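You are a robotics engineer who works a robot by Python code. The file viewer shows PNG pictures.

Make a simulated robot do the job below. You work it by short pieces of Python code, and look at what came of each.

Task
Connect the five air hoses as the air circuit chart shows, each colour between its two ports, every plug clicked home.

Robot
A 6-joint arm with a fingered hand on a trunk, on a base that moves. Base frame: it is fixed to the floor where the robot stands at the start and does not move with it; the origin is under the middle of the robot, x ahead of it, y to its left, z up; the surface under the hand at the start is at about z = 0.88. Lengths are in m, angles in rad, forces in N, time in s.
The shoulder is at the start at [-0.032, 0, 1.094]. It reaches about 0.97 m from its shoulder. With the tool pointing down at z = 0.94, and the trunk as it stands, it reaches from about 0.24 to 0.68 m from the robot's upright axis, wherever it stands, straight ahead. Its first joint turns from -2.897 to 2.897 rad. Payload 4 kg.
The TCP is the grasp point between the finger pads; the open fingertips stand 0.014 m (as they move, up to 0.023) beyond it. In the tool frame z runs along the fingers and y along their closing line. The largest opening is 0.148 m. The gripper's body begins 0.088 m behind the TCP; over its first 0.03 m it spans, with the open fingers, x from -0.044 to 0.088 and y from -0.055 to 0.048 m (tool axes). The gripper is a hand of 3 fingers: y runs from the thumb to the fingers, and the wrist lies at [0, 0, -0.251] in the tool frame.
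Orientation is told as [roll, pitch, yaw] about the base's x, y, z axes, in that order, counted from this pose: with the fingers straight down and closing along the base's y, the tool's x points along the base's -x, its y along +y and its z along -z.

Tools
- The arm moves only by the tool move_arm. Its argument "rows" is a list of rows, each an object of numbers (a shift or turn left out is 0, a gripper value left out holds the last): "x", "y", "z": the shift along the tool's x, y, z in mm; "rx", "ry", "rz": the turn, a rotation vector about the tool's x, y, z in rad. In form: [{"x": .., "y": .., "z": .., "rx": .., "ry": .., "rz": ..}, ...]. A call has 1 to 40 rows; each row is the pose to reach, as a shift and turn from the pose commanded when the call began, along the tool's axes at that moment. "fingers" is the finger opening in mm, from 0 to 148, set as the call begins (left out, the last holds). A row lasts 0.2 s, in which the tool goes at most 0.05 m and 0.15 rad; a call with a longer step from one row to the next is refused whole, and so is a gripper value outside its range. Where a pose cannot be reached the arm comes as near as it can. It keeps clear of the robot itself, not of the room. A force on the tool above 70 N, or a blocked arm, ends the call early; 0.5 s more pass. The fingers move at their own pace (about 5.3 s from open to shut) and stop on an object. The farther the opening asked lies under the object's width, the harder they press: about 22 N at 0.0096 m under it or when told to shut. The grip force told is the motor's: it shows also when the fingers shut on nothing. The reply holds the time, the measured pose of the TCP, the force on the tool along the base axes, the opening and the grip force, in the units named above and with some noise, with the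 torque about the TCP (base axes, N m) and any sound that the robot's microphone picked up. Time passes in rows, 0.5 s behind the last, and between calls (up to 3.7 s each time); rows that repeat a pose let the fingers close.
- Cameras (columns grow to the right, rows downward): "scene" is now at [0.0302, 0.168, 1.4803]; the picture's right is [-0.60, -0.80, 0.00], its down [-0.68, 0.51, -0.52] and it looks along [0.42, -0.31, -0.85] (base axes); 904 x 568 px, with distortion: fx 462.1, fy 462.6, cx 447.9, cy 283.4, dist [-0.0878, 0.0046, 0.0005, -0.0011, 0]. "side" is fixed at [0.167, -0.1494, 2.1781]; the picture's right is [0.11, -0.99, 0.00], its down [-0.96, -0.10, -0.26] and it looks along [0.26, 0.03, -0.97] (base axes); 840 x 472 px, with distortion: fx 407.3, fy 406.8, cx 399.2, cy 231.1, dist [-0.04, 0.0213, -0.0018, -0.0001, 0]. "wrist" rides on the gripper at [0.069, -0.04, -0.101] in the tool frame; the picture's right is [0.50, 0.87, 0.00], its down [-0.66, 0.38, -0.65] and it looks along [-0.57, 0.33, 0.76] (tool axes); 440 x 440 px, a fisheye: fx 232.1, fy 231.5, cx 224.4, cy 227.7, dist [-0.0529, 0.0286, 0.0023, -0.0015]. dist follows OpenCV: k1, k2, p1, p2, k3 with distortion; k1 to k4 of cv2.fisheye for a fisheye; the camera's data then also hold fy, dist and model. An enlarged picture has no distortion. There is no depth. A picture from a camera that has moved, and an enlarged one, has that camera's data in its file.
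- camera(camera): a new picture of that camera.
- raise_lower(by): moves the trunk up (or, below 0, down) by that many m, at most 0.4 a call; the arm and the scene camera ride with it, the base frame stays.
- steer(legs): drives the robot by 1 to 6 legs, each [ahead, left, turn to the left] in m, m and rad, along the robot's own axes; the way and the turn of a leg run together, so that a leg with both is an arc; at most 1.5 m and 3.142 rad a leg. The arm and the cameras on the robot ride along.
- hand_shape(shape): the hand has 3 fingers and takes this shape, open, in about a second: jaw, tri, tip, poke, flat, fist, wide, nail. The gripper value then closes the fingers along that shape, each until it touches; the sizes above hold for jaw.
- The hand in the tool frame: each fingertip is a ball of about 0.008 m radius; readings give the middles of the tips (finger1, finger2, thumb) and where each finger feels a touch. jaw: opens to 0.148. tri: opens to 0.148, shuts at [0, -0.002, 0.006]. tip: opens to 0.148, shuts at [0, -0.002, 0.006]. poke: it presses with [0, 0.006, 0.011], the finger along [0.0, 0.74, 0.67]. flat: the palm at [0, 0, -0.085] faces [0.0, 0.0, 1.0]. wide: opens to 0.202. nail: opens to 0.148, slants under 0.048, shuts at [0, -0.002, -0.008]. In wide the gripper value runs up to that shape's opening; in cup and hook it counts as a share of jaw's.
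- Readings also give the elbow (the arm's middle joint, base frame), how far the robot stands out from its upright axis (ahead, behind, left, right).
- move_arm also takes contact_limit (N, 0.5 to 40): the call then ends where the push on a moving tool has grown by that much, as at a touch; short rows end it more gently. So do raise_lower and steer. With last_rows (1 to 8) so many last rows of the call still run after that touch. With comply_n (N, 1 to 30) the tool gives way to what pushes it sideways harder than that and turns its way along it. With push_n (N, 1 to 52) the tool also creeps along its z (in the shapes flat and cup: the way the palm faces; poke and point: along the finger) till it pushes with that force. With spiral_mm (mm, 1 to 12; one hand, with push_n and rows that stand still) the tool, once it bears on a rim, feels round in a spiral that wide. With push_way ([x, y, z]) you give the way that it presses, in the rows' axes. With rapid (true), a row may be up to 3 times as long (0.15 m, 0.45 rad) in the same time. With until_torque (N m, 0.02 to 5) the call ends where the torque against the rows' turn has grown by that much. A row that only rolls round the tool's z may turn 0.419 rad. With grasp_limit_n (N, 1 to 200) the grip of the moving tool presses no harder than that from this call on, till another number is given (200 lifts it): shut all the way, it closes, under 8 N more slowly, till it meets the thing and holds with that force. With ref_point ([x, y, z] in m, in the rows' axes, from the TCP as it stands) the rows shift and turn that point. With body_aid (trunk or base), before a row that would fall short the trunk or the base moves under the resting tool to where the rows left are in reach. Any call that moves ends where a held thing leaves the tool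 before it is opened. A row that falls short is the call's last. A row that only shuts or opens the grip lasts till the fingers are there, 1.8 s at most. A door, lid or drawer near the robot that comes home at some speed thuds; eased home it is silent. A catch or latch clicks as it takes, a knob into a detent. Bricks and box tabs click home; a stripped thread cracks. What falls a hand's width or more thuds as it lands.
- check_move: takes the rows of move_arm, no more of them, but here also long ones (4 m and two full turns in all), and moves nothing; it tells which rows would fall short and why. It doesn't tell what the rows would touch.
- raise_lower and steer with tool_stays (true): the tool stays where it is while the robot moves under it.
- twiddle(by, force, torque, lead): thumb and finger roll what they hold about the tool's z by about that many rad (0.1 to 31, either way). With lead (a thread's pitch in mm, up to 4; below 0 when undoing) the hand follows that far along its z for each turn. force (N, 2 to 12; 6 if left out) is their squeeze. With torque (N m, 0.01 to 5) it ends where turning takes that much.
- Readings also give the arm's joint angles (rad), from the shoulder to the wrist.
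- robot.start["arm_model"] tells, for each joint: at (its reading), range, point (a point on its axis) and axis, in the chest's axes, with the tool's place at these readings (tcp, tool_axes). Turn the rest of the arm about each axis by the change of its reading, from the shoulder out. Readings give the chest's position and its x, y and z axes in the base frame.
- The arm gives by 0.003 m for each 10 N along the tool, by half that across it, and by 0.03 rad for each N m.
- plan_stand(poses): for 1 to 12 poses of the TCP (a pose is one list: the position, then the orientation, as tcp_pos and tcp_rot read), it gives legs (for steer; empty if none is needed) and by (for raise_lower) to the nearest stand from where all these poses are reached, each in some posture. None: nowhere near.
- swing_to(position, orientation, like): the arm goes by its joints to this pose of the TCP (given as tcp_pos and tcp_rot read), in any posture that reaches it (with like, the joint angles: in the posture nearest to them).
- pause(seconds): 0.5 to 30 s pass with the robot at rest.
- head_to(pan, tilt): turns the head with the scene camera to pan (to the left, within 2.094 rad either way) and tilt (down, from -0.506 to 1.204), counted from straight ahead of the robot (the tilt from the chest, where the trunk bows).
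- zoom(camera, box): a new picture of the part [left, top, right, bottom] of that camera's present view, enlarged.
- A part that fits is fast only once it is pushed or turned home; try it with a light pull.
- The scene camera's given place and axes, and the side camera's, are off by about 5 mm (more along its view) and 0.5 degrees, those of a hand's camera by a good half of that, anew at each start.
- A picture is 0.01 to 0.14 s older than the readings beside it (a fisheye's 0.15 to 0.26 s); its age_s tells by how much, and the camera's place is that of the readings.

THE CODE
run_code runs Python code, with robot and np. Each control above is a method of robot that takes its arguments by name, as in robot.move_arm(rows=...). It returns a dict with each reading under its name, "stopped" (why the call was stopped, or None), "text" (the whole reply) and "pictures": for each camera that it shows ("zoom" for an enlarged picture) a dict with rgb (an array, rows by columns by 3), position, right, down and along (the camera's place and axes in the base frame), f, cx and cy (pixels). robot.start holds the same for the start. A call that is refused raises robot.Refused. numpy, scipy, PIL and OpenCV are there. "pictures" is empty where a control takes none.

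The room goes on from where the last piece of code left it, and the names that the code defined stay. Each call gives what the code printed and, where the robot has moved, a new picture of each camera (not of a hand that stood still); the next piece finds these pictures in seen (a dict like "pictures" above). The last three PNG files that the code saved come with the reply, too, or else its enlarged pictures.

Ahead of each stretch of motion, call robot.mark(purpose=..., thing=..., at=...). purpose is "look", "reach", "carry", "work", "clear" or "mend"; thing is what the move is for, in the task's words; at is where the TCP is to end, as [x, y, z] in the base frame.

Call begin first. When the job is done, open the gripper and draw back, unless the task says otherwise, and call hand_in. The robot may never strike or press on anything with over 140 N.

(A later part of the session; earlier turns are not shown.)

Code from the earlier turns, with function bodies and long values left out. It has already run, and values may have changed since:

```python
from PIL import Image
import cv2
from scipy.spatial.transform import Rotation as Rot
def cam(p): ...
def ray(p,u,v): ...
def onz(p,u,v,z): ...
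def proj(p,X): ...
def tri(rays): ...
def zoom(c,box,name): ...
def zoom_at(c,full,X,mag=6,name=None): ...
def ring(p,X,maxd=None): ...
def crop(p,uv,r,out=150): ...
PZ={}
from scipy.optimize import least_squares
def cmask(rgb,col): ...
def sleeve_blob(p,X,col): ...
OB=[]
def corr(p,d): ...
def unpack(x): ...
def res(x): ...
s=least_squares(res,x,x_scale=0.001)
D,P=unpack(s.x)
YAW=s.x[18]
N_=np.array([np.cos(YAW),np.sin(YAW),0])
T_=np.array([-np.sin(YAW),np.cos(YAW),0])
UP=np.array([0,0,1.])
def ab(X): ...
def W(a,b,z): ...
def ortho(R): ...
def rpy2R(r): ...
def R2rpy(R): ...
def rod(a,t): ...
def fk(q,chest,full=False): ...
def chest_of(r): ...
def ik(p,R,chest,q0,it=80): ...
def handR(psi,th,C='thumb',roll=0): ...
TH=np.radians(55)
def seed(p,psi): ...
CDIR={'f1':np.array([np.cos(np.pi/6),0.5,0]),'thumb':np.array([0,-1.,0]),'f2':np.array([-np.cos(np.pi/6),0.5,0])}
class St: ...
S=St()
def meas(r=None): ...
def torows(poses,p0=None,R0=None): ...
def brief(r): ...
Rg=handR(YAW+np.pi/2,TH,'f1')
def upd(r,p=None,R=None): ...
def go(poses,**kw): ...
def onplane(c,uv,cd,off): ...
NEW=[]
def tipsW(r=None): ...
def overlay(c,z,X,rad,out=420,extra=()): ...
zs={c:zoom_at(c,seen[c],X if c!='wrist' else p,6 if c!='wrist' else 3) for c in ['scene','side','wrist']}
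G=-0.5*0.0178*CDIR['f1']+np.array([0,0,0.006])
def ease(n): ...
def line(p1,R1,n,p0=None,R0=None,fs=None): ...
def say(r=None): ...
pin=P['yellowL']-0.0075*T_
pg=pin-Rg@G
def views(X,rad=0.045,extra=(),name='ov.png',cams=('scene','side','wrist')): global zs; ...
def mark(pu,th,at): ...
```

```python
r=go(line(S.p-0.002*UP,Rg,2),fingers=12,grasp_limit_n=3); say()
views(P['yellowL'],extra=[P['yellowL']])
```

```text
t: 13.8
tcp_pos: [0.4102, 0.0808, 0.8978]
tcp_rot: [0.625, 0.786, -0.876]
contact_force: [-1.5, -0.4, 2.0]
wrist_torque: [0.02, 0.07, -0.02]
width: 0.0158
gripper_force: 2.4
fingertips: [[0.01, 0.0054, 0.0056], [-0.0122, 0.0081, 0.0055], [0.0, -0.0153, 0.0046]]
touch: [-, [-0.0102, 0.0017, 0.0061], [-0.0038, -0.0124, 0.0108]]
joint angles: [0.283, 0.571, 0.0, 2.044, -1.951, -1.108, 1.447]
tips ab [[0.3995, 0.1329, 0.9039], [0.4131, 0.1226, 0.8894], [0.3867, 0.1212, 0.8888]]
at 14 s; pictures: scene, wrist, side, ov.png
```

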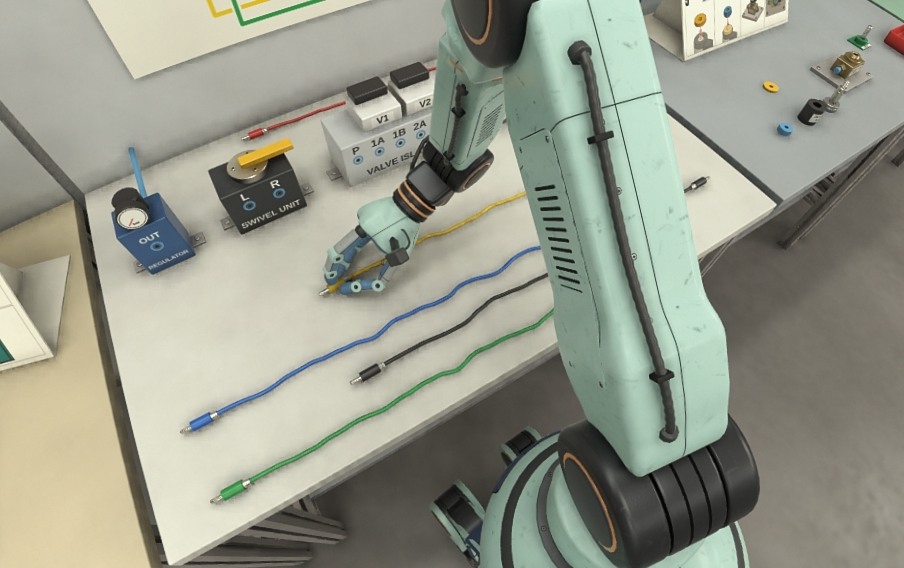

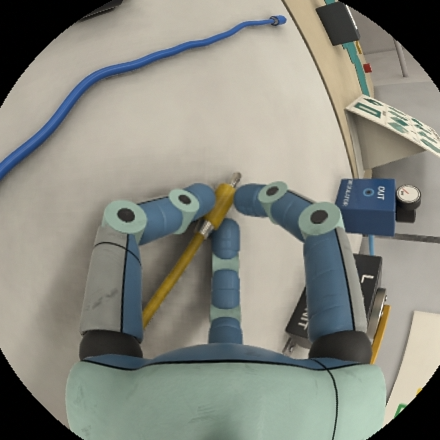

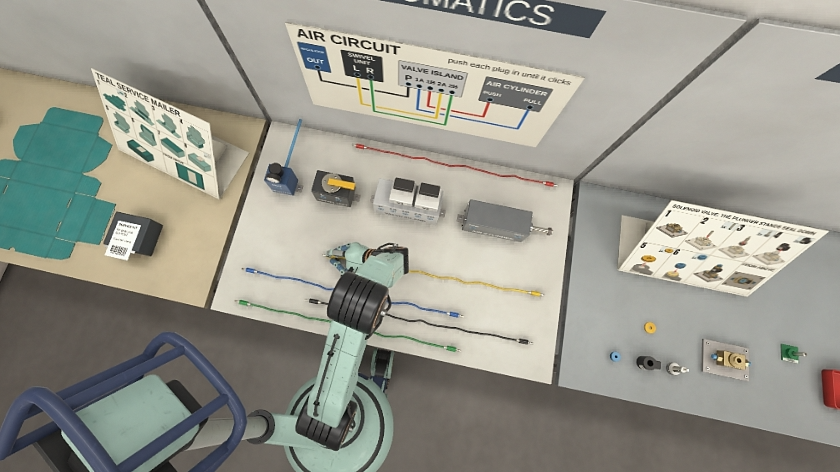

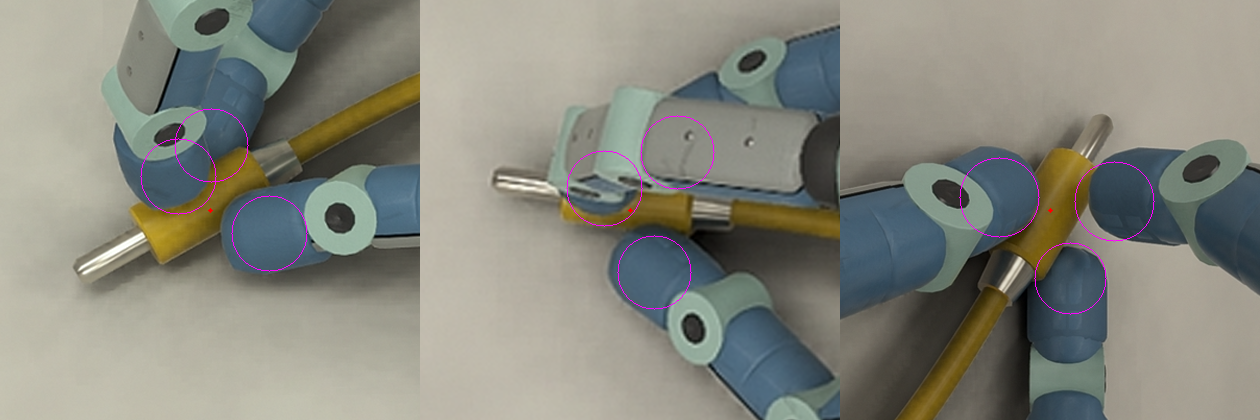

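```python
mark('carry','yellow hose, left plug',P['L']-0.06*N_+0.01*UP)
r=go(line(S.p+0.03*UP,Rg,5)); say()
views(P['yellowL']+0.03*UP)
```

```text
t: 15.2
tcp_pos: [0.4101, 0.0797, 0.9281]
tcp_rot: [0.623, 0.79, -0.88]
contact_force: [0.0, -1.2, -0.1]
wrist_torque: [0.04, -0.02, -0.03]
width: 0.0153
gripper_force: 3.4
fingertips: [[0.0108, 0.0056, 0.0043], [-0.012, 0.0076, 0.0049], [0.0, -0.0153, 0.0046]]
touch: [-, [-0.0099, 0.0019, 0.0061], [-0.0041, -0.0101, 0.0061]]
joint angles: [0.29, 0.504, 0.0, 2.047, -1.984, -1.138, 1.515]
tips ab [[0.3994, 0.1312, 0.9356], [0.4125, 0.121, 0.9199], [0.3867, 0.1201, 0.9192]]
at 15 s; pictures: scene, wrist, side, ov.png
```

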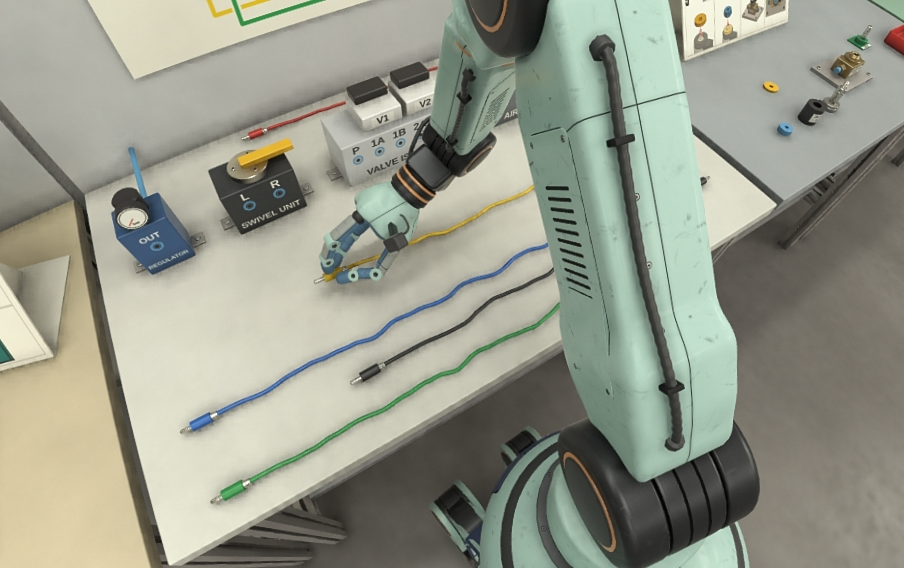

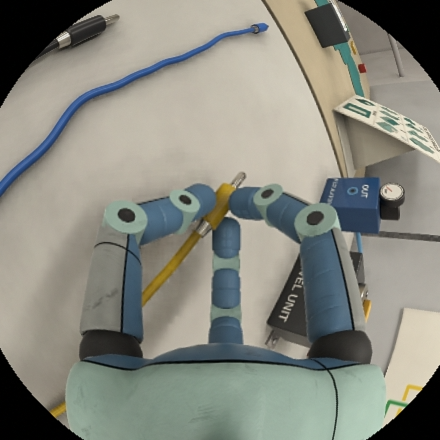

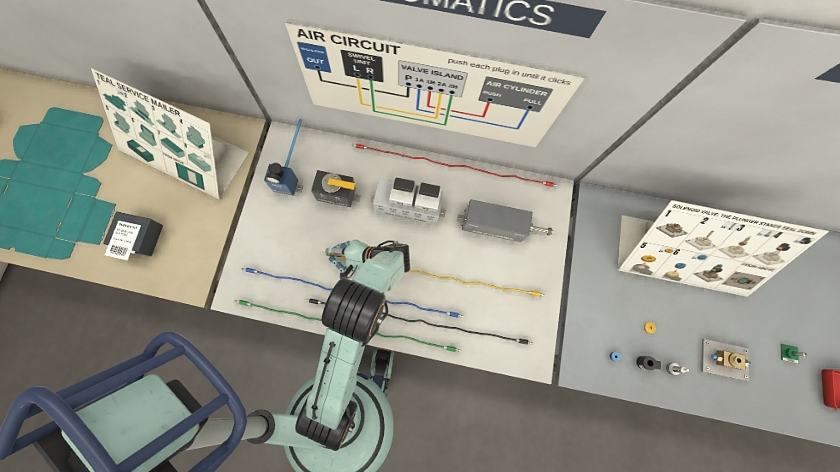

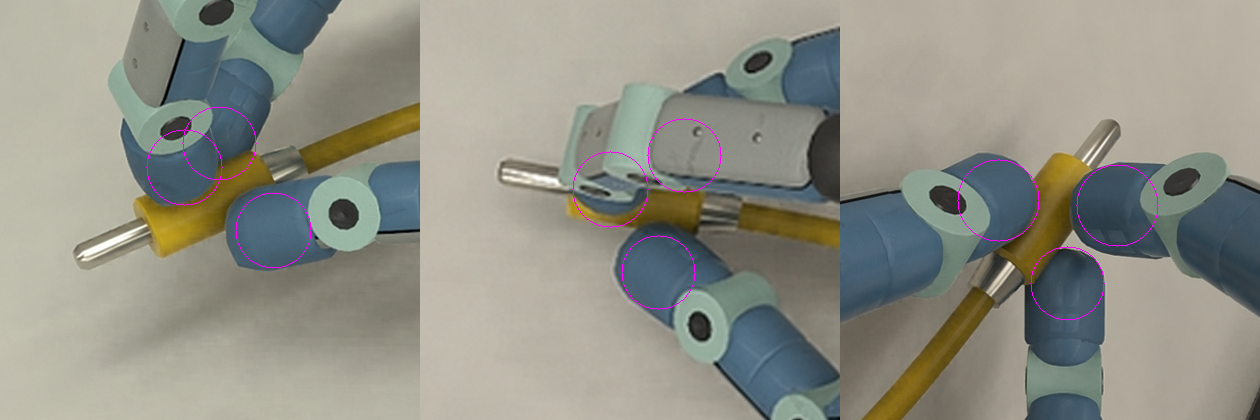

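```python
from scipy.ndimage import map_coordinates, gaussian_filter
DIM=dict(rs=0.007,ls=0.030,rt=0.003,lt=0.016)
def silh(X,u,o,dim):
    # X sleeve centre, u axis. returns 3D silhouette points, outward normals, tags
    rs,ls,rt,lt=dim['rs'],dim['ls'],dim['rt'],dim['lt']; out=[]
    v=o-X; w=v-u*(v@u); dw=np.linalg.norm(w); w/=dw; sdir=np.cross(u,w)
    for r_,s0,s1,n,tag in ((rs,-ls/2+0.002,ls/2-0.0015,12,'s'),(rt,ls/2+0.006,ls/2+lt-0.0035,6,'t')):
        c=r_/dw
        for sg in(1,-1):
            nn=w*c+sg*sdir*np.sqrt(1-c*c)
            for t in np.linspace(s0,s1,n): out.append((X+u*t+nn*r_,nn,tag))
    for e in (1,-1):
        C=X+u*e*ls/2; vis=((o-C)@u)*e>0
        for a in (-1.05,-0.9,-0.75,0.75,0.9,1.05) if (vis or e<0) else np.linspace(-1,1,9):
            if e<0 and abs(a)<0.85: continue
            rad=(w*np.cos(a)*(-1 if vis else 1)+sdir*np.sin(a)); tan=np.cross(u,rad); Q=C+rad*rs
            nn=np.cross(tan,o-Q); nn/=np.linalg.norm(nn); nn*=np.sign(nn@u)*e; out.append((Q,nn,'e'))
    C=X+u*(ls/2+lt-rt); vv=(o-C)/np.linalg.norm(o-C); f=u-vv*(u@vv); f/=np.linalg.norm(f); g=np.cross(vv,f)
    for a in np.linspace(-1,1,5):
        nn=f*np.cos(a)+g*np.sin(a); out.append((C+nn*rt,nn,'n'))
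    return out
def pj(q,X):
    Y=np.atleast_2d(X)-q['position']; d=Y@q['along']
    return np.c_[q['f']*(Y@q['right'])/d+q['cx'],q['f']*(Y@q['down'])/d+q['cy']]
def finger_segs(r=None):
    r=r or S.r; p,R=meas(r); segs=[]
    for f,c in zip(r['fingertips'],(CDIR['f1'],CDIR['f2'],CDIR['thumb'])):
        f=np.array(f); rr=f@c
        pts=[f,c*(rr+0.014)+UP*-0.011,c*(0.036+0.7*rr)+UP*-0.040,c*0.039+UP*-0.087]
        pts=[p+R@x for x in pts]; segs+=[(pts[i],pts[i+1],0.0102) for i in range(3)]
    return segs
def hidden(Q,o,segs):
    d=(o-Q)/np.linalg.norm(o-Q)
    for a,b,r_ in segs:
        for f in np.linspace(0,1,6):
            c=a+(b-a)*f-Q; t=c@d
            if t>-0.002 and np.linalg.norm(c-d*t)<r_: return True
    return False
def udir(psi,el): return np.array([np.cos(psi)*np.cos(el),np.sin(psi)*np.cos(el),np.sin(el)])
def fitplug(vw,X0,u0,segs=(),prior=None,offs=None,freedim=False,name='fit.png',rad=0.04,rngs=(0.003,0.002,0.0012,0.0008,0.0006),marks=()):
    # vw: list of corrected zoom pictures
    nv=len(vw); offs=offs or [0.0012]*nv
    ims=[[gaussian_filter(cv2.cvtColor(q['rgb'],cv2.COLOR_RGB2LAB)[...,i].astype(float),1.0)*w for i,w in enumerate((0.6,1.5,1.5))] for q in vw]
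    x=np.r_[X0,np.arctan2(u0[1],u0[0]),np.arcsin(u0[2]),np.zeros(2*nv),[DIM[k] for k in('rs','ls','rt','lt')]]
    x0=x.copy(); sc=[q['f']/((X0-q['position'])@q['along']) for q in vw]
    def model(x,i):
        dim=dict(zip(('rs','ls','rt','lt'),x[-4:])); sl=silh(x[:3],udir(x[3],x[4]),vw[i]['position'],dim)
        Q=np.array([a[0] for a in sl]); Nn=np.array([a[1] for a in sl])
        uv=pj(vw[i],Q); vd=vw[i]['position']-Q; tg=np.cross(Nn,vd/np.linalg.norm(vd,axis=1)[:,None])
        t2=pj(vw[i],Q+tg*1e-4)-uv; n2=np.c_[t2[:,1],-t2[:,0]]; n2/=np.linalg.norm(n2,axis=1)[:,None]
        n2*=np.sign(np.sum(n2*(pj(vw[i],Q+Nn*1e-4)-uv),1))[:,None]
        return Q,uv+x[5+2*i:7+2*i]*sc[i],n2
    for rg in rngs:
        M=[]
        for i in range(nv):
            Q,uv,n2=model(x,i); ts=np.linspace(-rg,rg,41)*sc[i]; m=[]
            for j in range(len(Q)):
                if hidden(Q[j],vw[i]['position'],segs): continue
                pts=uv[j]+ts[:,None]*n2[j]
                if pts.min()<1 or pts[:,0].max()>ims[i][0].shape[1]-2 or pts[:,1].max()>ims[i][0].shape[0]-2: continue
                prof=np.array([map_coordinates(ch,[pts[:,1],pts[:,0]],order=1) for ch in ims[i]])
                g=np.linalg.norm(np.gradient(prof,ts,axis=1),axis=0); g=gaussian_filter(g,max(0.5,0.7/(ts[1]-ts[0])))
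                k=np.argmax(g*np.exp(-0.5*(ts/ts[-1]/0.9)**2))
                if g[k]>1.5 and 0<k<40: m.append((j,pts[k],len(Q)))
            M.append(m)
        def rr(x):
            r=[]
            for i in range(nv):
                Q,uv,n2=model(x,i)
                for j,pt,nq in M[i]:
                    e=((pt-uv[j])@n2[j])/sc[i]/0.00025 if nq==len(Q) else 1.0
                    r.append(np.sign(e)*np.sqrt(np.log1p(e*e)))
                r+=list(x[5+2*i:7+2*i]/offs[i])
            r+=list((x[-4:]-x0[-4:])/(0.003 if freedim else 1e-6))+list((x[:3]-x0[:3])/0.01)+list((x[3:5]-x0[3:5])/0.3)
            if prior: r+=list(prior(x[:3],udir(x[3],x[4])))
            return np.array(r)
        so=least_squares(rr,x,x_scale=np.r_[[1e-3]*3,.03,.03,[1e-3]*(2*nv+4)],max_nfev=12); x=so.x
    tl=[]
    for i in range(nv):
        Q,uv,n2=model(x,i); t,Mx=crop(vw[i],pj(vw[i],x[:3]+0.012*udir(x[3],x[4]))[0],rad*sc[i],420)
        for j,pt,_ in M[i]:
            a=Mx@np.r_[uv[j],1]; good=abs((pt-uv[j])@n2[j])/sc[i]<0.0004
            cv2.circle(t,(int(round(a[0])),int(round(a[1]))),1,(255,0,255) if good else (0,255,255),-1)
        for f in marks:
            a=Mx@np.r_[pj(vw[i],f)[0],1]; cv2.circle(t,(int(round(a[0])),int(round(a[1]))),2,(255,0,0),-1)
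        tl.append(t)
    if name: Image.fromarray(np.hstack(tl)).save(name)
    sd_=np.sqrt(np.diag(np.linalg.inv(so.jac.T@so.jac)))
    return dict(X=x[:3],u=udir(x[3],x[4]),off=x[5:-4],dim=x[-4:],sd=sd_[:5],n=[len(m) for m in M])
for k in ['yellowL','blackL','blueL']:
    f=fitplug([corr(PZ[c,k],D[c]) for c in('scene','wrist')],P[k],T_,freedim=True,name='fit_'+k+'.png'); print(k,ab(f['X']),ab(f['u']),f['off'],f['dim'],f['sd'])
```

```text
yellowL [0.3996 0.1296 0.8869] [-0.0432  0.9988  0.0233] [-0.      0.      0.0001 -0.0003] [0.0069 0.0274 0.0012 0.0164] [0.0017 0.0008 0.0035 0.005  0.0099]
blackL [0.2508 0.1475 0.8874] [-0.0415  0.9988  0.0254] [-0.0003 -0.     -0.0002 -0.0002] [0.0067 0.0271 0.0013 0.0164] [0.0009 0.0008 0.003  0.0027 0.0092]
blueL [0.3032 0.3727 0.8834] [0.0009 0.9999 0.0113] [-0.0013 -0.0005 -0.0005 -0.0016] [0.0068 0.0307 0.0022 0.017 ] [0.0011 0.0014 0.0029 0.0033 0.0121]
at 15 s; pictures: fit_yellowL.png, fit_blackL.png, fit_blueL.png
```

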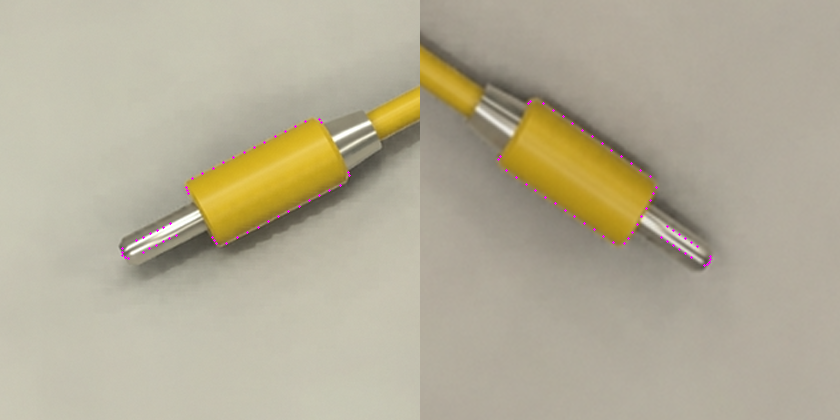

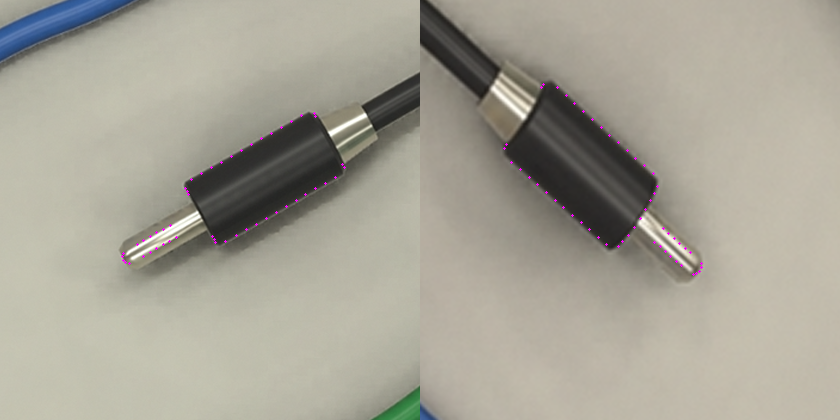

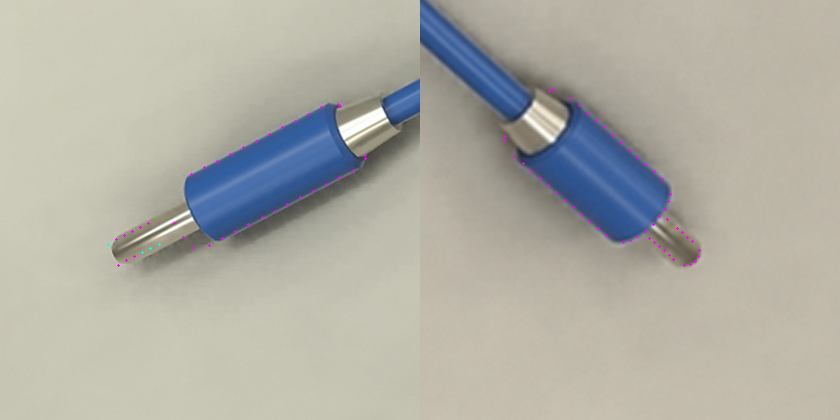

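```python
import inspect
DIM=dict(rs=0.0068,ls=0.0274,rt=0.003,lt=0.0162)
def fitplug(vw,X0,u0,col,segs=(),prior=None,offs=None,name='fit.png',rad=0.04,rngs=(0.004,0.003,0.002,0.0012,0.0007,0.0006),marks=(),clicks=(),freedim=False):
    nv=len(vw); offs=offs or [0.0012]*nv
    labs=[cv2.cvtColor(q['rgb'],cv2.COLOR_RGB2LAB).astype(float) for q in vw]
    ims=[[gaussian_filter(l[...,i],1.0) for i in range(3)] for l in labs]
    wv={'yellow':(0,0,1),'blue':(0,0,-1),'green':(0,-1,0),'red':(0,1,0),'black':(-0.4,0,0)}[col]
    mk=[gaussian_filter(cmask(q['rgb'],col).astype(float),1.0) for q in vw]
    if col=='black': mk=[gaussian_filter(((l[...,0]<75)&(np.abs(l[...,2]-129)<7)).astype(float),1.0) for l in labs]
    x=np.r_[X0,np.arctan2(u0[1],u0[0]),np.arcsin(u0[2]),np.zeros(2*nv),[DIM[k] for k in('rs','ls','rt','lt')]]
    x0=x.copy(); sc=[q['f']/((X0-q['position'])@q['along']) for q in vw]
    def model(x,i):
        dim=dict(zip(('rs','ls','rt','lt'),x[-4:])); sl=silh(x[:3],udir(x[3],x[4]),vw[i]['position'],dim)
        Q=np.array([a[0] for a in sl]); Nn=np.array([a[1] for a in sl])
        uv=pj(vw[i],Q); vd=vw[i]['position']-Q; tg=np.cross(Nn,vd/np.linalg.norm(vd,axis=1)[:,None])
        t2=pj(vw[i],Q+tg*1e-4)-uv; n2=np.c_[t2[:,1],-t2[:,0]]; n2/=np.linalg.norm(n2,axis=1)[:,None]
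        n2*=np.sign(np.sum(n2*(pj(vw[i],Q+Nn*1e-4)-uv),1))[:,None]
        return Q,uv+x[5+2*i:7+2*i]*sc[i],n2,[a[2] for a in sl]
    for rg in rngs:
        M=[]
        for i in range(nv):
            Q,uv,n2,tags=model(x,i); ts=np.linspace(-rg,rg,41)*sc[i]; m=[]
            for j in range(len(Q)):
                if tags[j] in 'tn' and rg>0.0008: continue
                if hidden(Q[j],vw[i]['position'],segs): continue
                pts=uv[j]+ts[:,None]*n2[j]
                if pts.min()<1 or pts[:,0].max()>mk[i].shape[1]-2 or pts[:,1].max()>mk[i].shape[0]-2: continue
                gr=np.gradient(np.array([map_coordinates(ch,[pts[:,1],pts[:,0]],order=1) for ch in ims[i]]),ts,axis=1)
                if tags[j] in 'tn': g=np.abs(gr[0])*0.5
                else:
                    pi_=pts-n2[j]*0.0009*sc[i]
                    g=-(np.array(wv)@gr)*(map_coordinates(mk[i],[pi_[:,1],pi_[:,0]],order=1)>0.3)
                g=gaussian_filter(g,max(0.5,0.7/(ts[1]-ts[0])))
                k=np.argmax(g*np.exp(-0.5*(ts/ts[-1]/1.5)**2))
                if g[k]>1.2 and 0<k<40: m.append((j,pts[k],len(Q)))
            M.append(m)
        def rr(x):
            r=[]; u=udir(x[3],x[4]); sg=max(0.00022,rg/4)
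            for i in range(nv):
                Q,uv,n2,_=model(x,i)
                for j,pt,nq in M[i]:
                    e=((pt-uv[j])@n2[j])/sc[i]/sg if nq==len(Q) else 1.0
                    r.append(np.sign(e)*np.sqrt(np.log1p(e*e)))
                r+=list(x[5+2*i:7+2*i]/offs[i])
            for i,s_,pt in clicks: r+=list(((pj(vw[i],x[:3]+u*s_)[0]-pt)/sc[i]+x[5+2*i:7+2*i])/0.00012)
            r+=list((x[-4:]-x0[-4:])/(0.001 if freedim else 1e-6))+list((x[:3]-x0[:3])/0.01)+list((x[3:5]-x0[3:5])/0.3)
            if prior: r+=list(prior(x[:3],u))
            return np.array(r)
        so=least_squares(rr,x,x_scale=np.r_[[1e-3]*3,.03,.03,[1e-3]*(2*nv+4)],max_nfev=8); x=so.x
    tl=[]; Ms=[]; ng=[]
    for i in range(nv):
        Q,uv,n2,tags=model(x,i); t,Mx=crop(vw[i],pj(vw[i],x[:3]+0.015*udir(x[3],x[4]))[0],rad*sc[i],420); Ms.append(Mx)
        good={j for j,pt,nq in M[i] if nq==len(Q) and abs((pt-uv[j])@n2[j])/sc[i]<0.0004}; ng.append(len(good))
        for j in range(len(Q)):
            if hidden(Q[j],vw[i]['position'],segs): continue
            a=Mx@np.r_[uv[j],1]; cv2.circle(t,(int(round(a[0])),int(round(a[1]))),1,(255,0,255) if j in good else (0,255,255),-1)
        for f in marks:
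            a=Mx@np.r_[pj(vw[i],f)[0],1]; cv2.circle(t,(int(round(a[0])),int(round(a[1]))),2,(255,0,0),-1)
        tl.append(t)
    if name: Image.fromarray(np.hstack(tl)).save(name)
    sd_=np.sqrt(np.diag(np.linalg.inv(so.jac.T@so.jac)))
    u=udir(x[3],x[4])
    return dict(X=x[:3],u=u,tip=x[:3]+u*(x[-3]/2+x[-1]),off=x[5:-4],dim=x[-4:],sd=sd_[:5],n=ng,Ms=Ms)
def pinch_prior(X,u):
    t=tipsW(); m=(t[1]+t[2])/2; l=(t[2]-t[1]); l/=np.linalg.norm(l); d=(X-m)-u*((X-m)@u)
    return [d@l/0.0008,(d@np.cross(u,l)+0.001)/0.002]
t=tipsW(); m=(t[1]+t[2])/2
f=fitplug([corr(zs[c],D[c]) for c in zs],m+0.008*T_,udir(YAW+np.pi/2,0.12),'yellow',finger_segs(),pinch_prior)
print(ab(f['X']),ab(f['u']),ab(f['X']-m),f['off'],f['sd'],f['n'])
p,R=meas(); print(R.T@(f['X']-p),R.T@f['u'])
```

```text
[0.4004 0.1283 0.917 ] [ 0.051   0.9986 -0.0133] [ 0.0007  0.0078 -0.0025] [-0.0009 -0.0008  0.0004 -0.0001 -0.0011 -0.0003] [0.0006 0.0007 0.0009 0.0134 0.0188] [30, 15, 20]
[-0.0043 -0.002   0.0126] [0.4588 0.3252 0.8269]
at 15 s; pictures: fit.png
```

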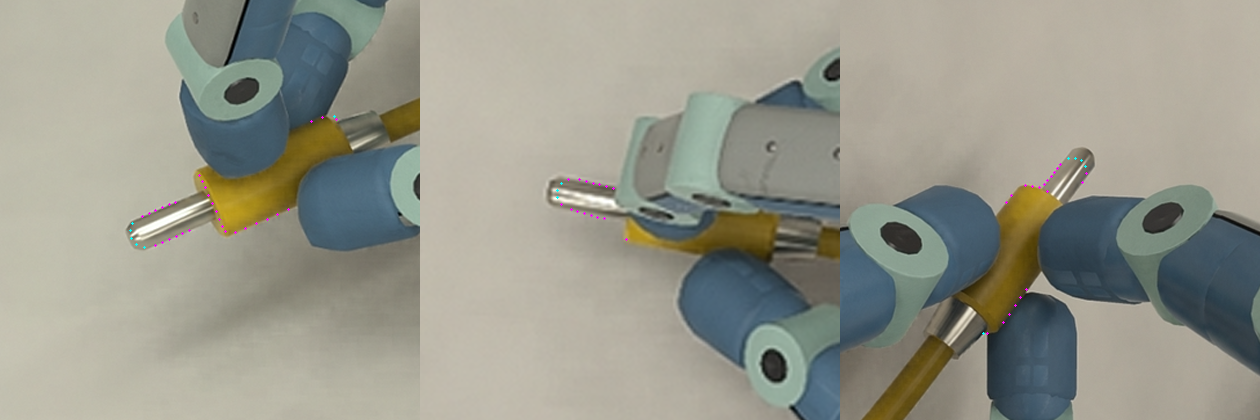

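```python
DIM['lt']=0.0175
f=fitplug([corr(zs[c],D[c]) for c in zs],m+0.008*T_,udir(YAW+np.pi/2,0.05),'yellow',finger_segs(),pinch_prior,name=None)
print(ab(f['X']),ab(f['u']),ab(f['X']-m),f['off'],f['n'])
p,R=meas(); S.Xh=R.T@(f['X']-p); S.uh=R.T@f['u']
LT=DIM['ls']/2+DIM['lt']
def bez(Ps,f):
    Ps=[np.array(a) for a in Ps]
    while len(Ps)>1: Ps=[a+(b-a)*f for a,b in zip(Ps,Ps[1:])]
    return Ps[0]
def curve(ctrl,R1,n,rot=(0,1),p0=None,R0=None):
    p0=S.p if p0 is None else p0; R0=S.R if R0 is None else R0
    w=Rot.from_matrix(R0.T@R1).as_rotvec(); out=[]
    for t,f in zip(np.arange(1,n+1)/n,ease(n)):
        g=np.clip((t-rot[0])/(rot[1]-rot[0]),0,1); g=g*g*(3-2*g)
        out.append((bez([p0]+list(ctrl),f),R0@Rot.from_rotvec(w*g).as_matrix()))
    return out
Ri=handR(YAW,TH,'f1'); pe=P['L']-0.017*N_-Ri@(S.Xh+LT*S.uh)
path=curve([W(0.40,0.225,0.945),W(0.44,0.225,0.947),pe],Ri,20,rot=(0,0.92))
print(robot.check_move(rows=torows(path))['text'])
r=go(path); say()
views(P['L']-0.025*N_,extra=[P['L']])
```

```text
[0.4003 0.128  0.917 ] [ 0.0723  0.9963 -0.0472] [ 0.0007  0.0075 -0.0026] [-0.0008 -0.0008  0.0002  0.0001 -0.0009 -0.0006] [31, 15, 19]
every row is in reach
fingertips at the last pose, as now bent (base frame): [[0.549, 0.142, 0.957], [0.538, 0.13, 0.941], [0.54, 0.156, 0.94]]
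t: 19.9
tcp_pos: [0.5401, 0.1436, 0.9498]
tcp_rot: [0.62, 0.788, -2.453]
contact_force: [-1.2, 0.3, -0.6]
wrist_torque: [0.0, -0.04, -0.04]
width: 0.0145
gripper_force: 3.1
fingertips: [[0.0108, 0.0056, 0.0043], [-0.0096, 0.0047, 0.0048], [0.0011, -0.0144, 0.0061]]
joint angles: [-0.424, 0.401, 0.0, 2.178, 0.803, -0.661, 0.621]
stopped in row 20: the held thing left the tool; the commanded pose is now the measured one
tips ab [[0.5333, 0.198, 0.9573], [0.5233, 0.1886, 0.9422], [0.5242, 0.2104, 0.9412]]
at 20 s; pictures: scene, wrist, side, ov.png
```

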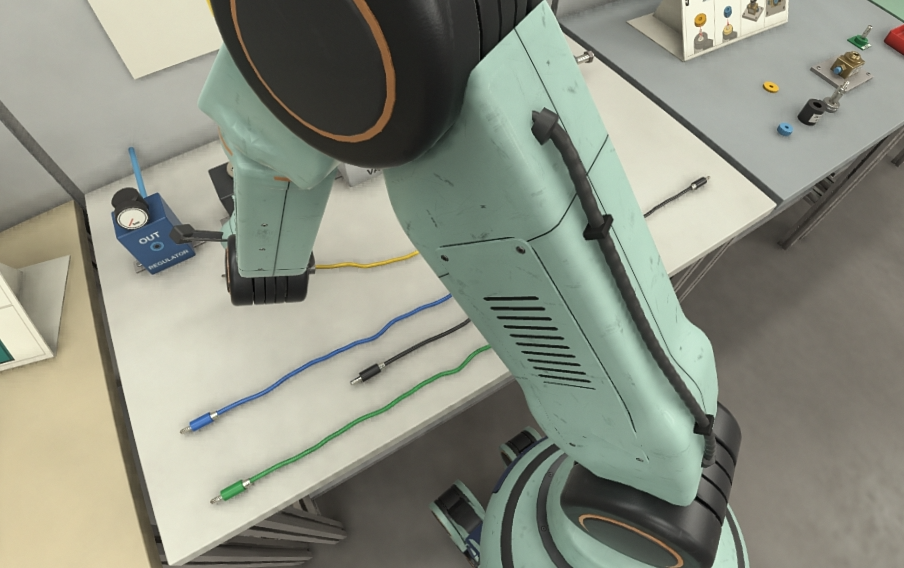

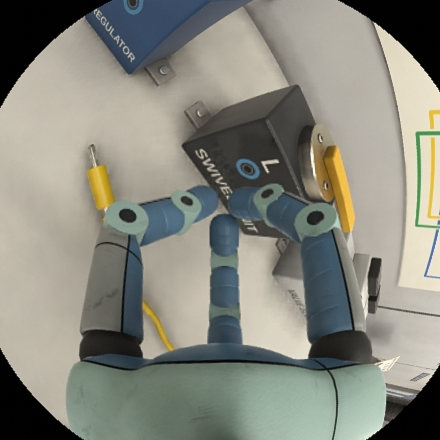

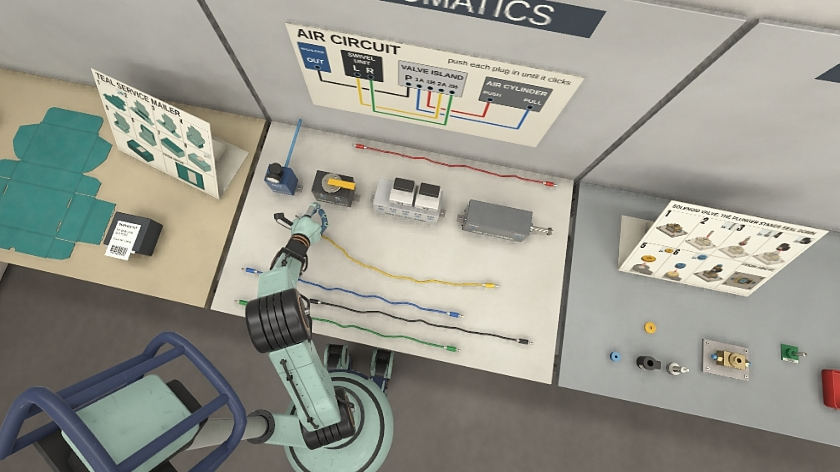

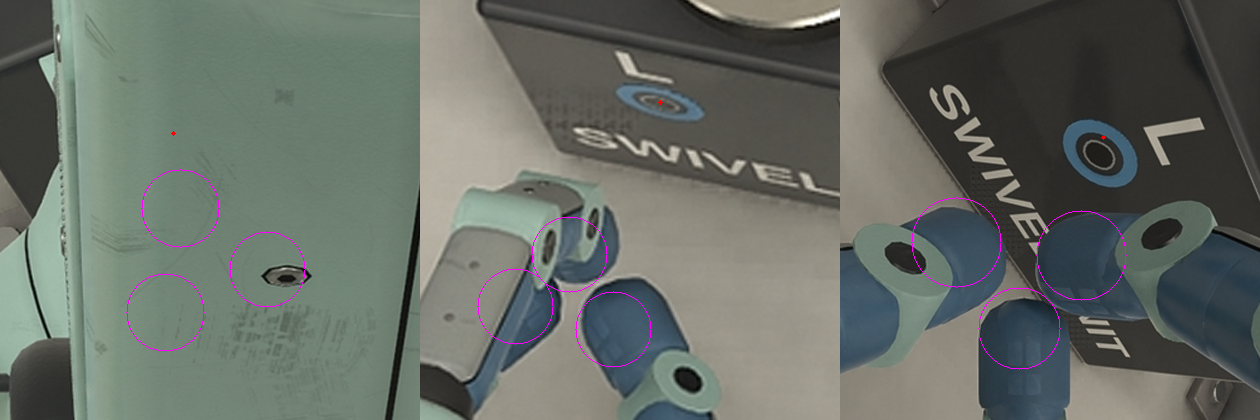

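```python
NEW=[n for n in NEW if not (n[0]=='pre' and n[1]=='L')]
def ringobs(tag,keys,c='wrist',show=True):
    full=robot.camera(camera=c)['pictures'][c]; tiles=[]; out=[]
    for k in keys:
        z=zoom_at(c,full,P[k]); e=ring(z,P[k],0.012)
        if e is None: continue
        t,M=crop(z,e[0],max(e[1])*0.8,120); cv2.ellipse(t,((60,60),(e[1][0]*M[0,0],e[1][1]*M[0,0]),e[2]),(255,0,0),1); cv2.putText(t,k,(2,12),0,0.5,(255,255,0)); tiles.append(t); out.append((tag,k,cam(z),np.array(e[0]),e))
    if show and tiles: Image.fromarray(np.hstack(tiles)).save('rings.png')
    return out
o3=ringobs('atL',['L','OUT'])
wp=corr(seen['wrist'],D['wrist'])
Xp=onz(wp,100,187,0.887); Tp=onz(wp,91,147,0.887); print(ab(Xp),ab(Tp))
zw=zoom_at('wrist',seen['wrist'],Xp,3)
u0=(Tp-Xp)/np.linalg.norm(Tp-Xp)
table_prior=lambda X,u:[(X[2]-0.8872)/0.0003,u[2]/0.01]
f=fitplug([corr(zw,D['wrist'])],Xp,u0,'yellow',finger_segs(),table_prior,offs=[1e-5]); print(ab(f['X']),ab(f['u']),f['n'])
zoom('side',[260,170,520,316],'hose')
```

```text
[0.4983 0.2485 0.887 ] [0.5117 0.2735 0.887 ]
[0.4987 0.2481 0.8871] [ 0.4555  0.8902 -0.0099] [46]
at 20 s; pictures: rings.png, fit.png, hose.png
```

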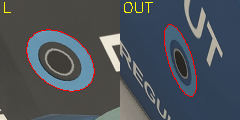

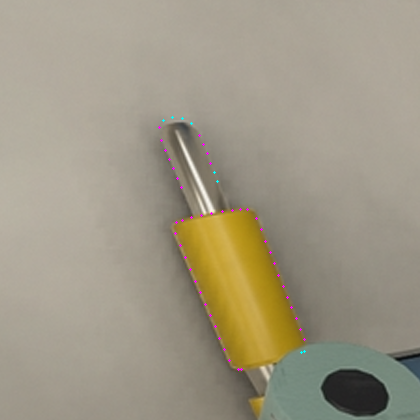

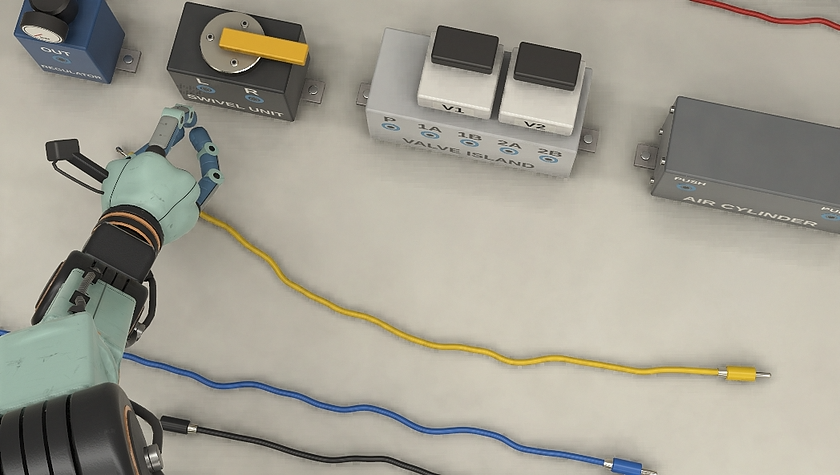

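```python
PLUG=f
OBV=[(c,'start',p,k,uv,s_) for c,p,k,uv,s_ in OB]+[('wrist',v,c,k,uv,0.0003) for v,k,c,uv in NEW]+[('wrist',v,c,k,uv,0.0002) for v,k,c,uv,e in o3]
XB=s.x.copy()
def bundle(sig={'mid':3}):
    global D,P,XB,YAW,N_,T_
    vs=sorted({v for c,v,*_ in OBV if c=='wrist'})
    def res(x):
        D,P=unpack(x); r=[]; V={v:x[52+6*i:58+6*i] for i,v in enumerate(vs)}
        for c,v,p,k,uv,s_ in OBV:
            q=corr(p,D[c]+(V[v] if c=='wrist' else 0)); o,d=ray(q,*uv); r+=list(np.cross(P[k]-o,d)/s_)
        for c,f in (('scene',1),('side',1),('wrist',.6)): r+=list(D[c]/(f*np.array([.003,.003,.005,.005,.005,.005])))
        for v in vs: r+=list(V[v]/(sig.get(v,1)*np.array([.0005]*3+[.0015]*3)))
        r+=list((np.diff(x[22:30])-np.array([-.15,-.05,-.14,-.04,-.04,-.04,-.04]))/0.0001)
        r.append((x[21]-0.8872)/0.0008)
        return np.array(r)
    so=least_squares(res,np.r_[XB[:52],np.zeros(6*len(vs))],x_scale=0.001); XB=so.x; D,P=unpack(XB)
    sd_=np.sqrt(np.diag(np.linalg.inv(so.jac.T@so.jac)))
    YAW=XB[18]; N_=np.array([np.cos(YAW),np.sin(YAW),0]); T_=np.array([-np.sin(YAW),np.cos(YAW),0])
    print(so.cost,D,sd_[12:18]); print(XB[18:32],sd_[18:24]); print({v:XB[52+6*i:58+6*i] for i,v in enumerate(vs)})
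bundle()
DIM['lt']=0.0165
f=fitplug([corr(zw,D['wrist'])],f['X'],f['u'],'yellow',finger_segs(),table_prior,offs=[1e-5],freedim=True); print(ab(f['X']),ab(f['u']),f['n'],f['dim']); PLUG=f
c,uv,e=o3[0][2:]; q=corr(c,D['wrist'])
pts=cv2.ellipse2Poly((int(uv[0]*16),int(uv[1]*16)),(int(e[1][0]*8),int(e[1][1]*8)),int(e[2]),0,360,30)/16
rs=[]
for a in pts:
    o,d=ray(q,*a); X=o+d*((P['L']-o)@N_)/(d@N_); rs.append(np.linalg.norm(X-P['L']))
print(np.array(rs))
```

```text
28.652560398103535 {'scene': array([ 0.0063,  0.0034, -0.0049, -0.0037, -0.0028, -0.0009]), 'side': array([-0.0012, -0.0027,  0.0043,  0.0022,  0.0073, -0.007 ]), 'wrist': array([-0.0011, -0.0007, -0.001 ,  0.0016,  0.0006, -0.002 ])} [0.0007 0.0007 0.0008 0.0019 0.0016 0.0018]
[-0.0982  0.5755  0.9346  0.8879  0.3416  0.1916  0.1416  0.0016 -0.0384 -0.0784 -0.1184 -0.1584 -0.2967 -0.441 ] [0.0022 0.0007 0.0007 0.0007 0.0012 0.0012]
{'atL': array([-0.0002, -0.0003,  0.0002,  0.0002,  0.0001, -0.0005]), 'mid': array([-0.0003,  0.0006, -0.0029,  0.0026,  0.0043, -0.0113]), 'pre': array([ 0.0001,  0.0003,  0.0002, -0.0011,  0.0003,  0.0009]), 'start': array([ 0.    , -0.0001, -0.0001,  0.001 , -0.0007,  0.0003])}
[0.4998 0.2479 0.8872] [ 0.451   0.8925 -0.0012] [49] [0.0068 0.0273 0.0028 0.0164]
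[0.0105 0.0101 0.0096 0.0091 0.0088 0.0088 0.009  0.0093 0.0096 0.01   0.0103 0.0105 0.0105]
at 20 s; pictures: fit.png
```

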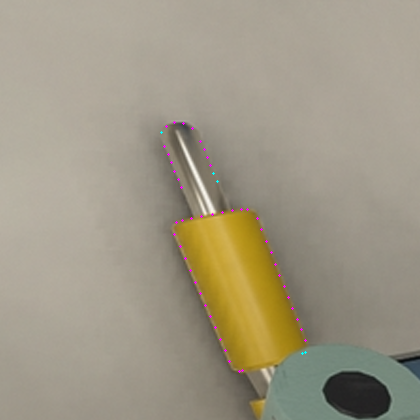

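```python
DIM=dict(rs=0.0068,ls=0.0274,rt=0.0029,lt=0.0164); LT=DIM['ls']/2+DIM['lt']
G=np.array([-0.0063,-0.0037,0.005])
def grasp_pose(X,u,back=0.0065,z=0.8875,roll=0,dyaw=0,th=None):
    psi=np.arctan2(u[1],u[0]); R=handR(psi+dyaw,th or TH,'f1',roll)
    pin=X-back*udir(psi,0); pin[2]=z
    return pin-R@G,R
pg,Rg=grasp_pose(PLUG['X'],PLUG['u'])
mark('mend','yellow hose, left plug',pg)
r=go(curve([pg+0.04*UP,pg+0.005*UP],Rg,14,rot=(0,0.9))+[(pg+UP*dz,Rg) for dz in (0.003,0.0015,0)],fingers=24); say(); print(pg)
views(PLUG['X'],cams=('side','wrist'),name='ov0.png')
if not r['stopped'] and abs(r['contact_force'][2])<12:
    r=go([(S.p,S.R)],fingers=0,grasp_limit_n=7); say()
    views(PLUG['X'],cams=('side','wrist'))
```

```text
t: 23.9
tcp_pos: [0.5183, 0.1914, 0.8992]
tcp_rot: [0.622, 0.791, -1.344]
contact_force: [-1.4, 1.3, 7.8]
wrist_torque: [0.05, 0.09, 0.06]
width: 0.0237
gripper_force: 0.1
fingertips: [[0.0178, 0.0102, 0.0063], [-0.0161, 0.0101, 0.0058], [0.0001, -0.0186, 0.0055]]
touch: [-, [-0.0241, 0.0104, 0.0108], [-0.0053, -0.0187, 0.0145]]
joint angles: [-0.042, 0.565, 0.0, 2.037, -1.258, -0.784, 1.492]
tips ab [[0.5046, 0.2564, 0.9124], [0.5119, 0.2335, 0.8886], [0.4822, 0.2479, 0.8885]]
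[0.5184 0.1923 0.8964]
t: 25.3
tcp_pos: [0.5176, 0.1936, 0.8964]
tcp_rot: [0.622, 0.789, -1.346]
contact_force: [0.0, 0.1, 4.8]
mean force: [-1.05, -0.18, 5.84]
wrist_torque: [0.05, -0.07, -0.01]
width: 0.0108
gripper_force: 6.5
fingertips: [[0.0062, 0.0032, 0.0049], [-0.0123, 0.0087, 0.0056], [0.0005, -0.0136, 0.0046]]
touch: [[0.0029, 0.0027, 0.0132], [-0.0103, 0.0031, 0.0057], [-0.0044, -0.0089, 0.0067]]
joint angles: [-0.044, 0.569, 0.0, 2.035, -1.255, -0.782, 1.489]
tips ab [[0.4994, 0.2507, 0.8993], [0.5088, 0.2381, 0.888], [0.4854, 0.249, 0.8885]]
at 25 s; pictures: scene, wrist, side, ov0.png, ov.png
```

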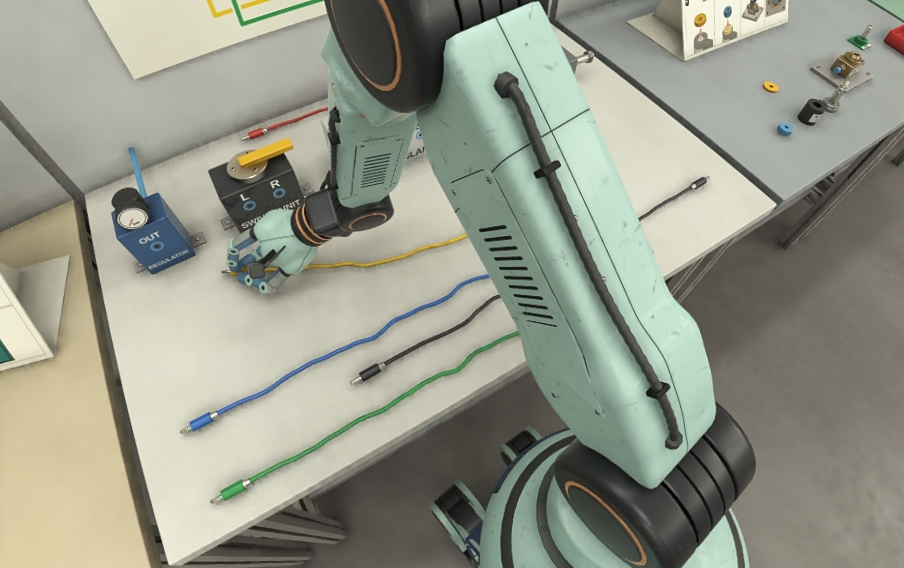

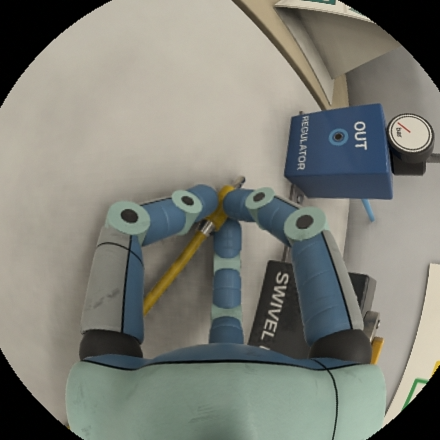

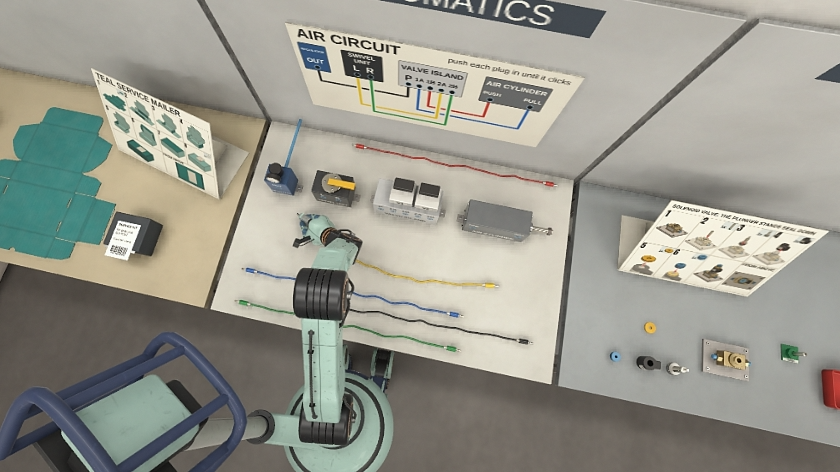

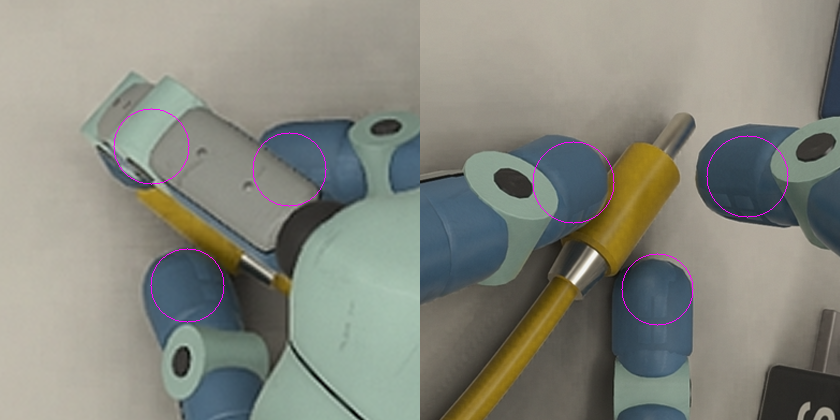

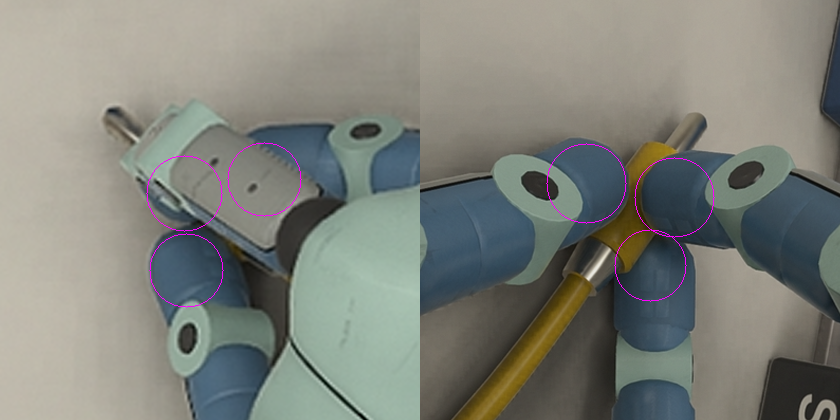

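```python
o4=ringobs('grip2',['OUT'])
def inhand(col,cams=('side','wrist'),X0=None,u0=None,**kw):
    global zs
    p,R=meas(); X0=p+R@S.Xh if X0 is None else X0; u0=R@S.uh if u0 is None else u0
    zs={}
    for c in cams:
        fl=robot.camera(camera=c)['pictures'][c]; zs[c]=zoom_at(c,fl,X0+0.012*u0,6 if c!='wrist' else 3.5)
    f=fitplug([corr(zs[c],D[c]) for c in zs],X0,u0,col,finger_segs(),pinch_prior,offs=[0.0012 if c!='wrist' else 0.0002 for c in zs],**kw)
    S.Xh=R.T@(f['X']-p); S.uh=R.T@f['u']; t=tipsW()
    print('plug',ab(f['X']),'u',ab(f['u']),'tip',ab(f['tip']),'rel pinch',ab(f['X']-(t[1]+t[2])/2),'off',f['off'],f['n'],'| hand',S.Xh,S.uh)
    return f
mark('carry','yellow hose, left plug',P['L']-0.06*N_+0.01*UP)
r=go(line(S.p+0.02*UP,Rg,5)); say()
f=inhand('yellow',('scene','side','wrist'))
```

```text
t: 26.6
tcp_pos: [0.5184, 0.1928, 0.9156]
tcp_rot: [0.617, 0.788, -1.347]
contact_force: [0.1, 0.9, -0.5]
wrist_torque: [0.01, -0.01, 0.04]
width: 0.0001
gripper_force: 0.1
fingertips: [[0.0039, 0.0036, 0.0054], [-0.0102, 0.0056, 0.0074], [-0.0003, -0.011, 0.0073]]
joint angles: [-0.044, 0.527, 0.0, 2.04, -1.29, -0.768, 1.539]
stopped in row 5: the held thing left the tool; the commanded pose is now the measured one
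tips ab [[0.5013, 0.2488, 0.9167], [0.507, 0.2406, 0.9064], [0.4898, 0.2493, 0.9067]]
plug [0.5009 0.2489 0.9053] u [ 0.5121  0.8571 -0.0566] tip [0.5163 0.2747 0.9036] rel pinch [ 0.0025  0.004  -0.0012] off [ 0.      0.      0.0002 -0.0002  0.      0.    ] [0, 4, 0] | hand [-0.004  -0.0015  0.0119] [0.419  0.3273 0.8469]
at 27 s; pictures: scene, wrist, side, rings.png, fit.png
```

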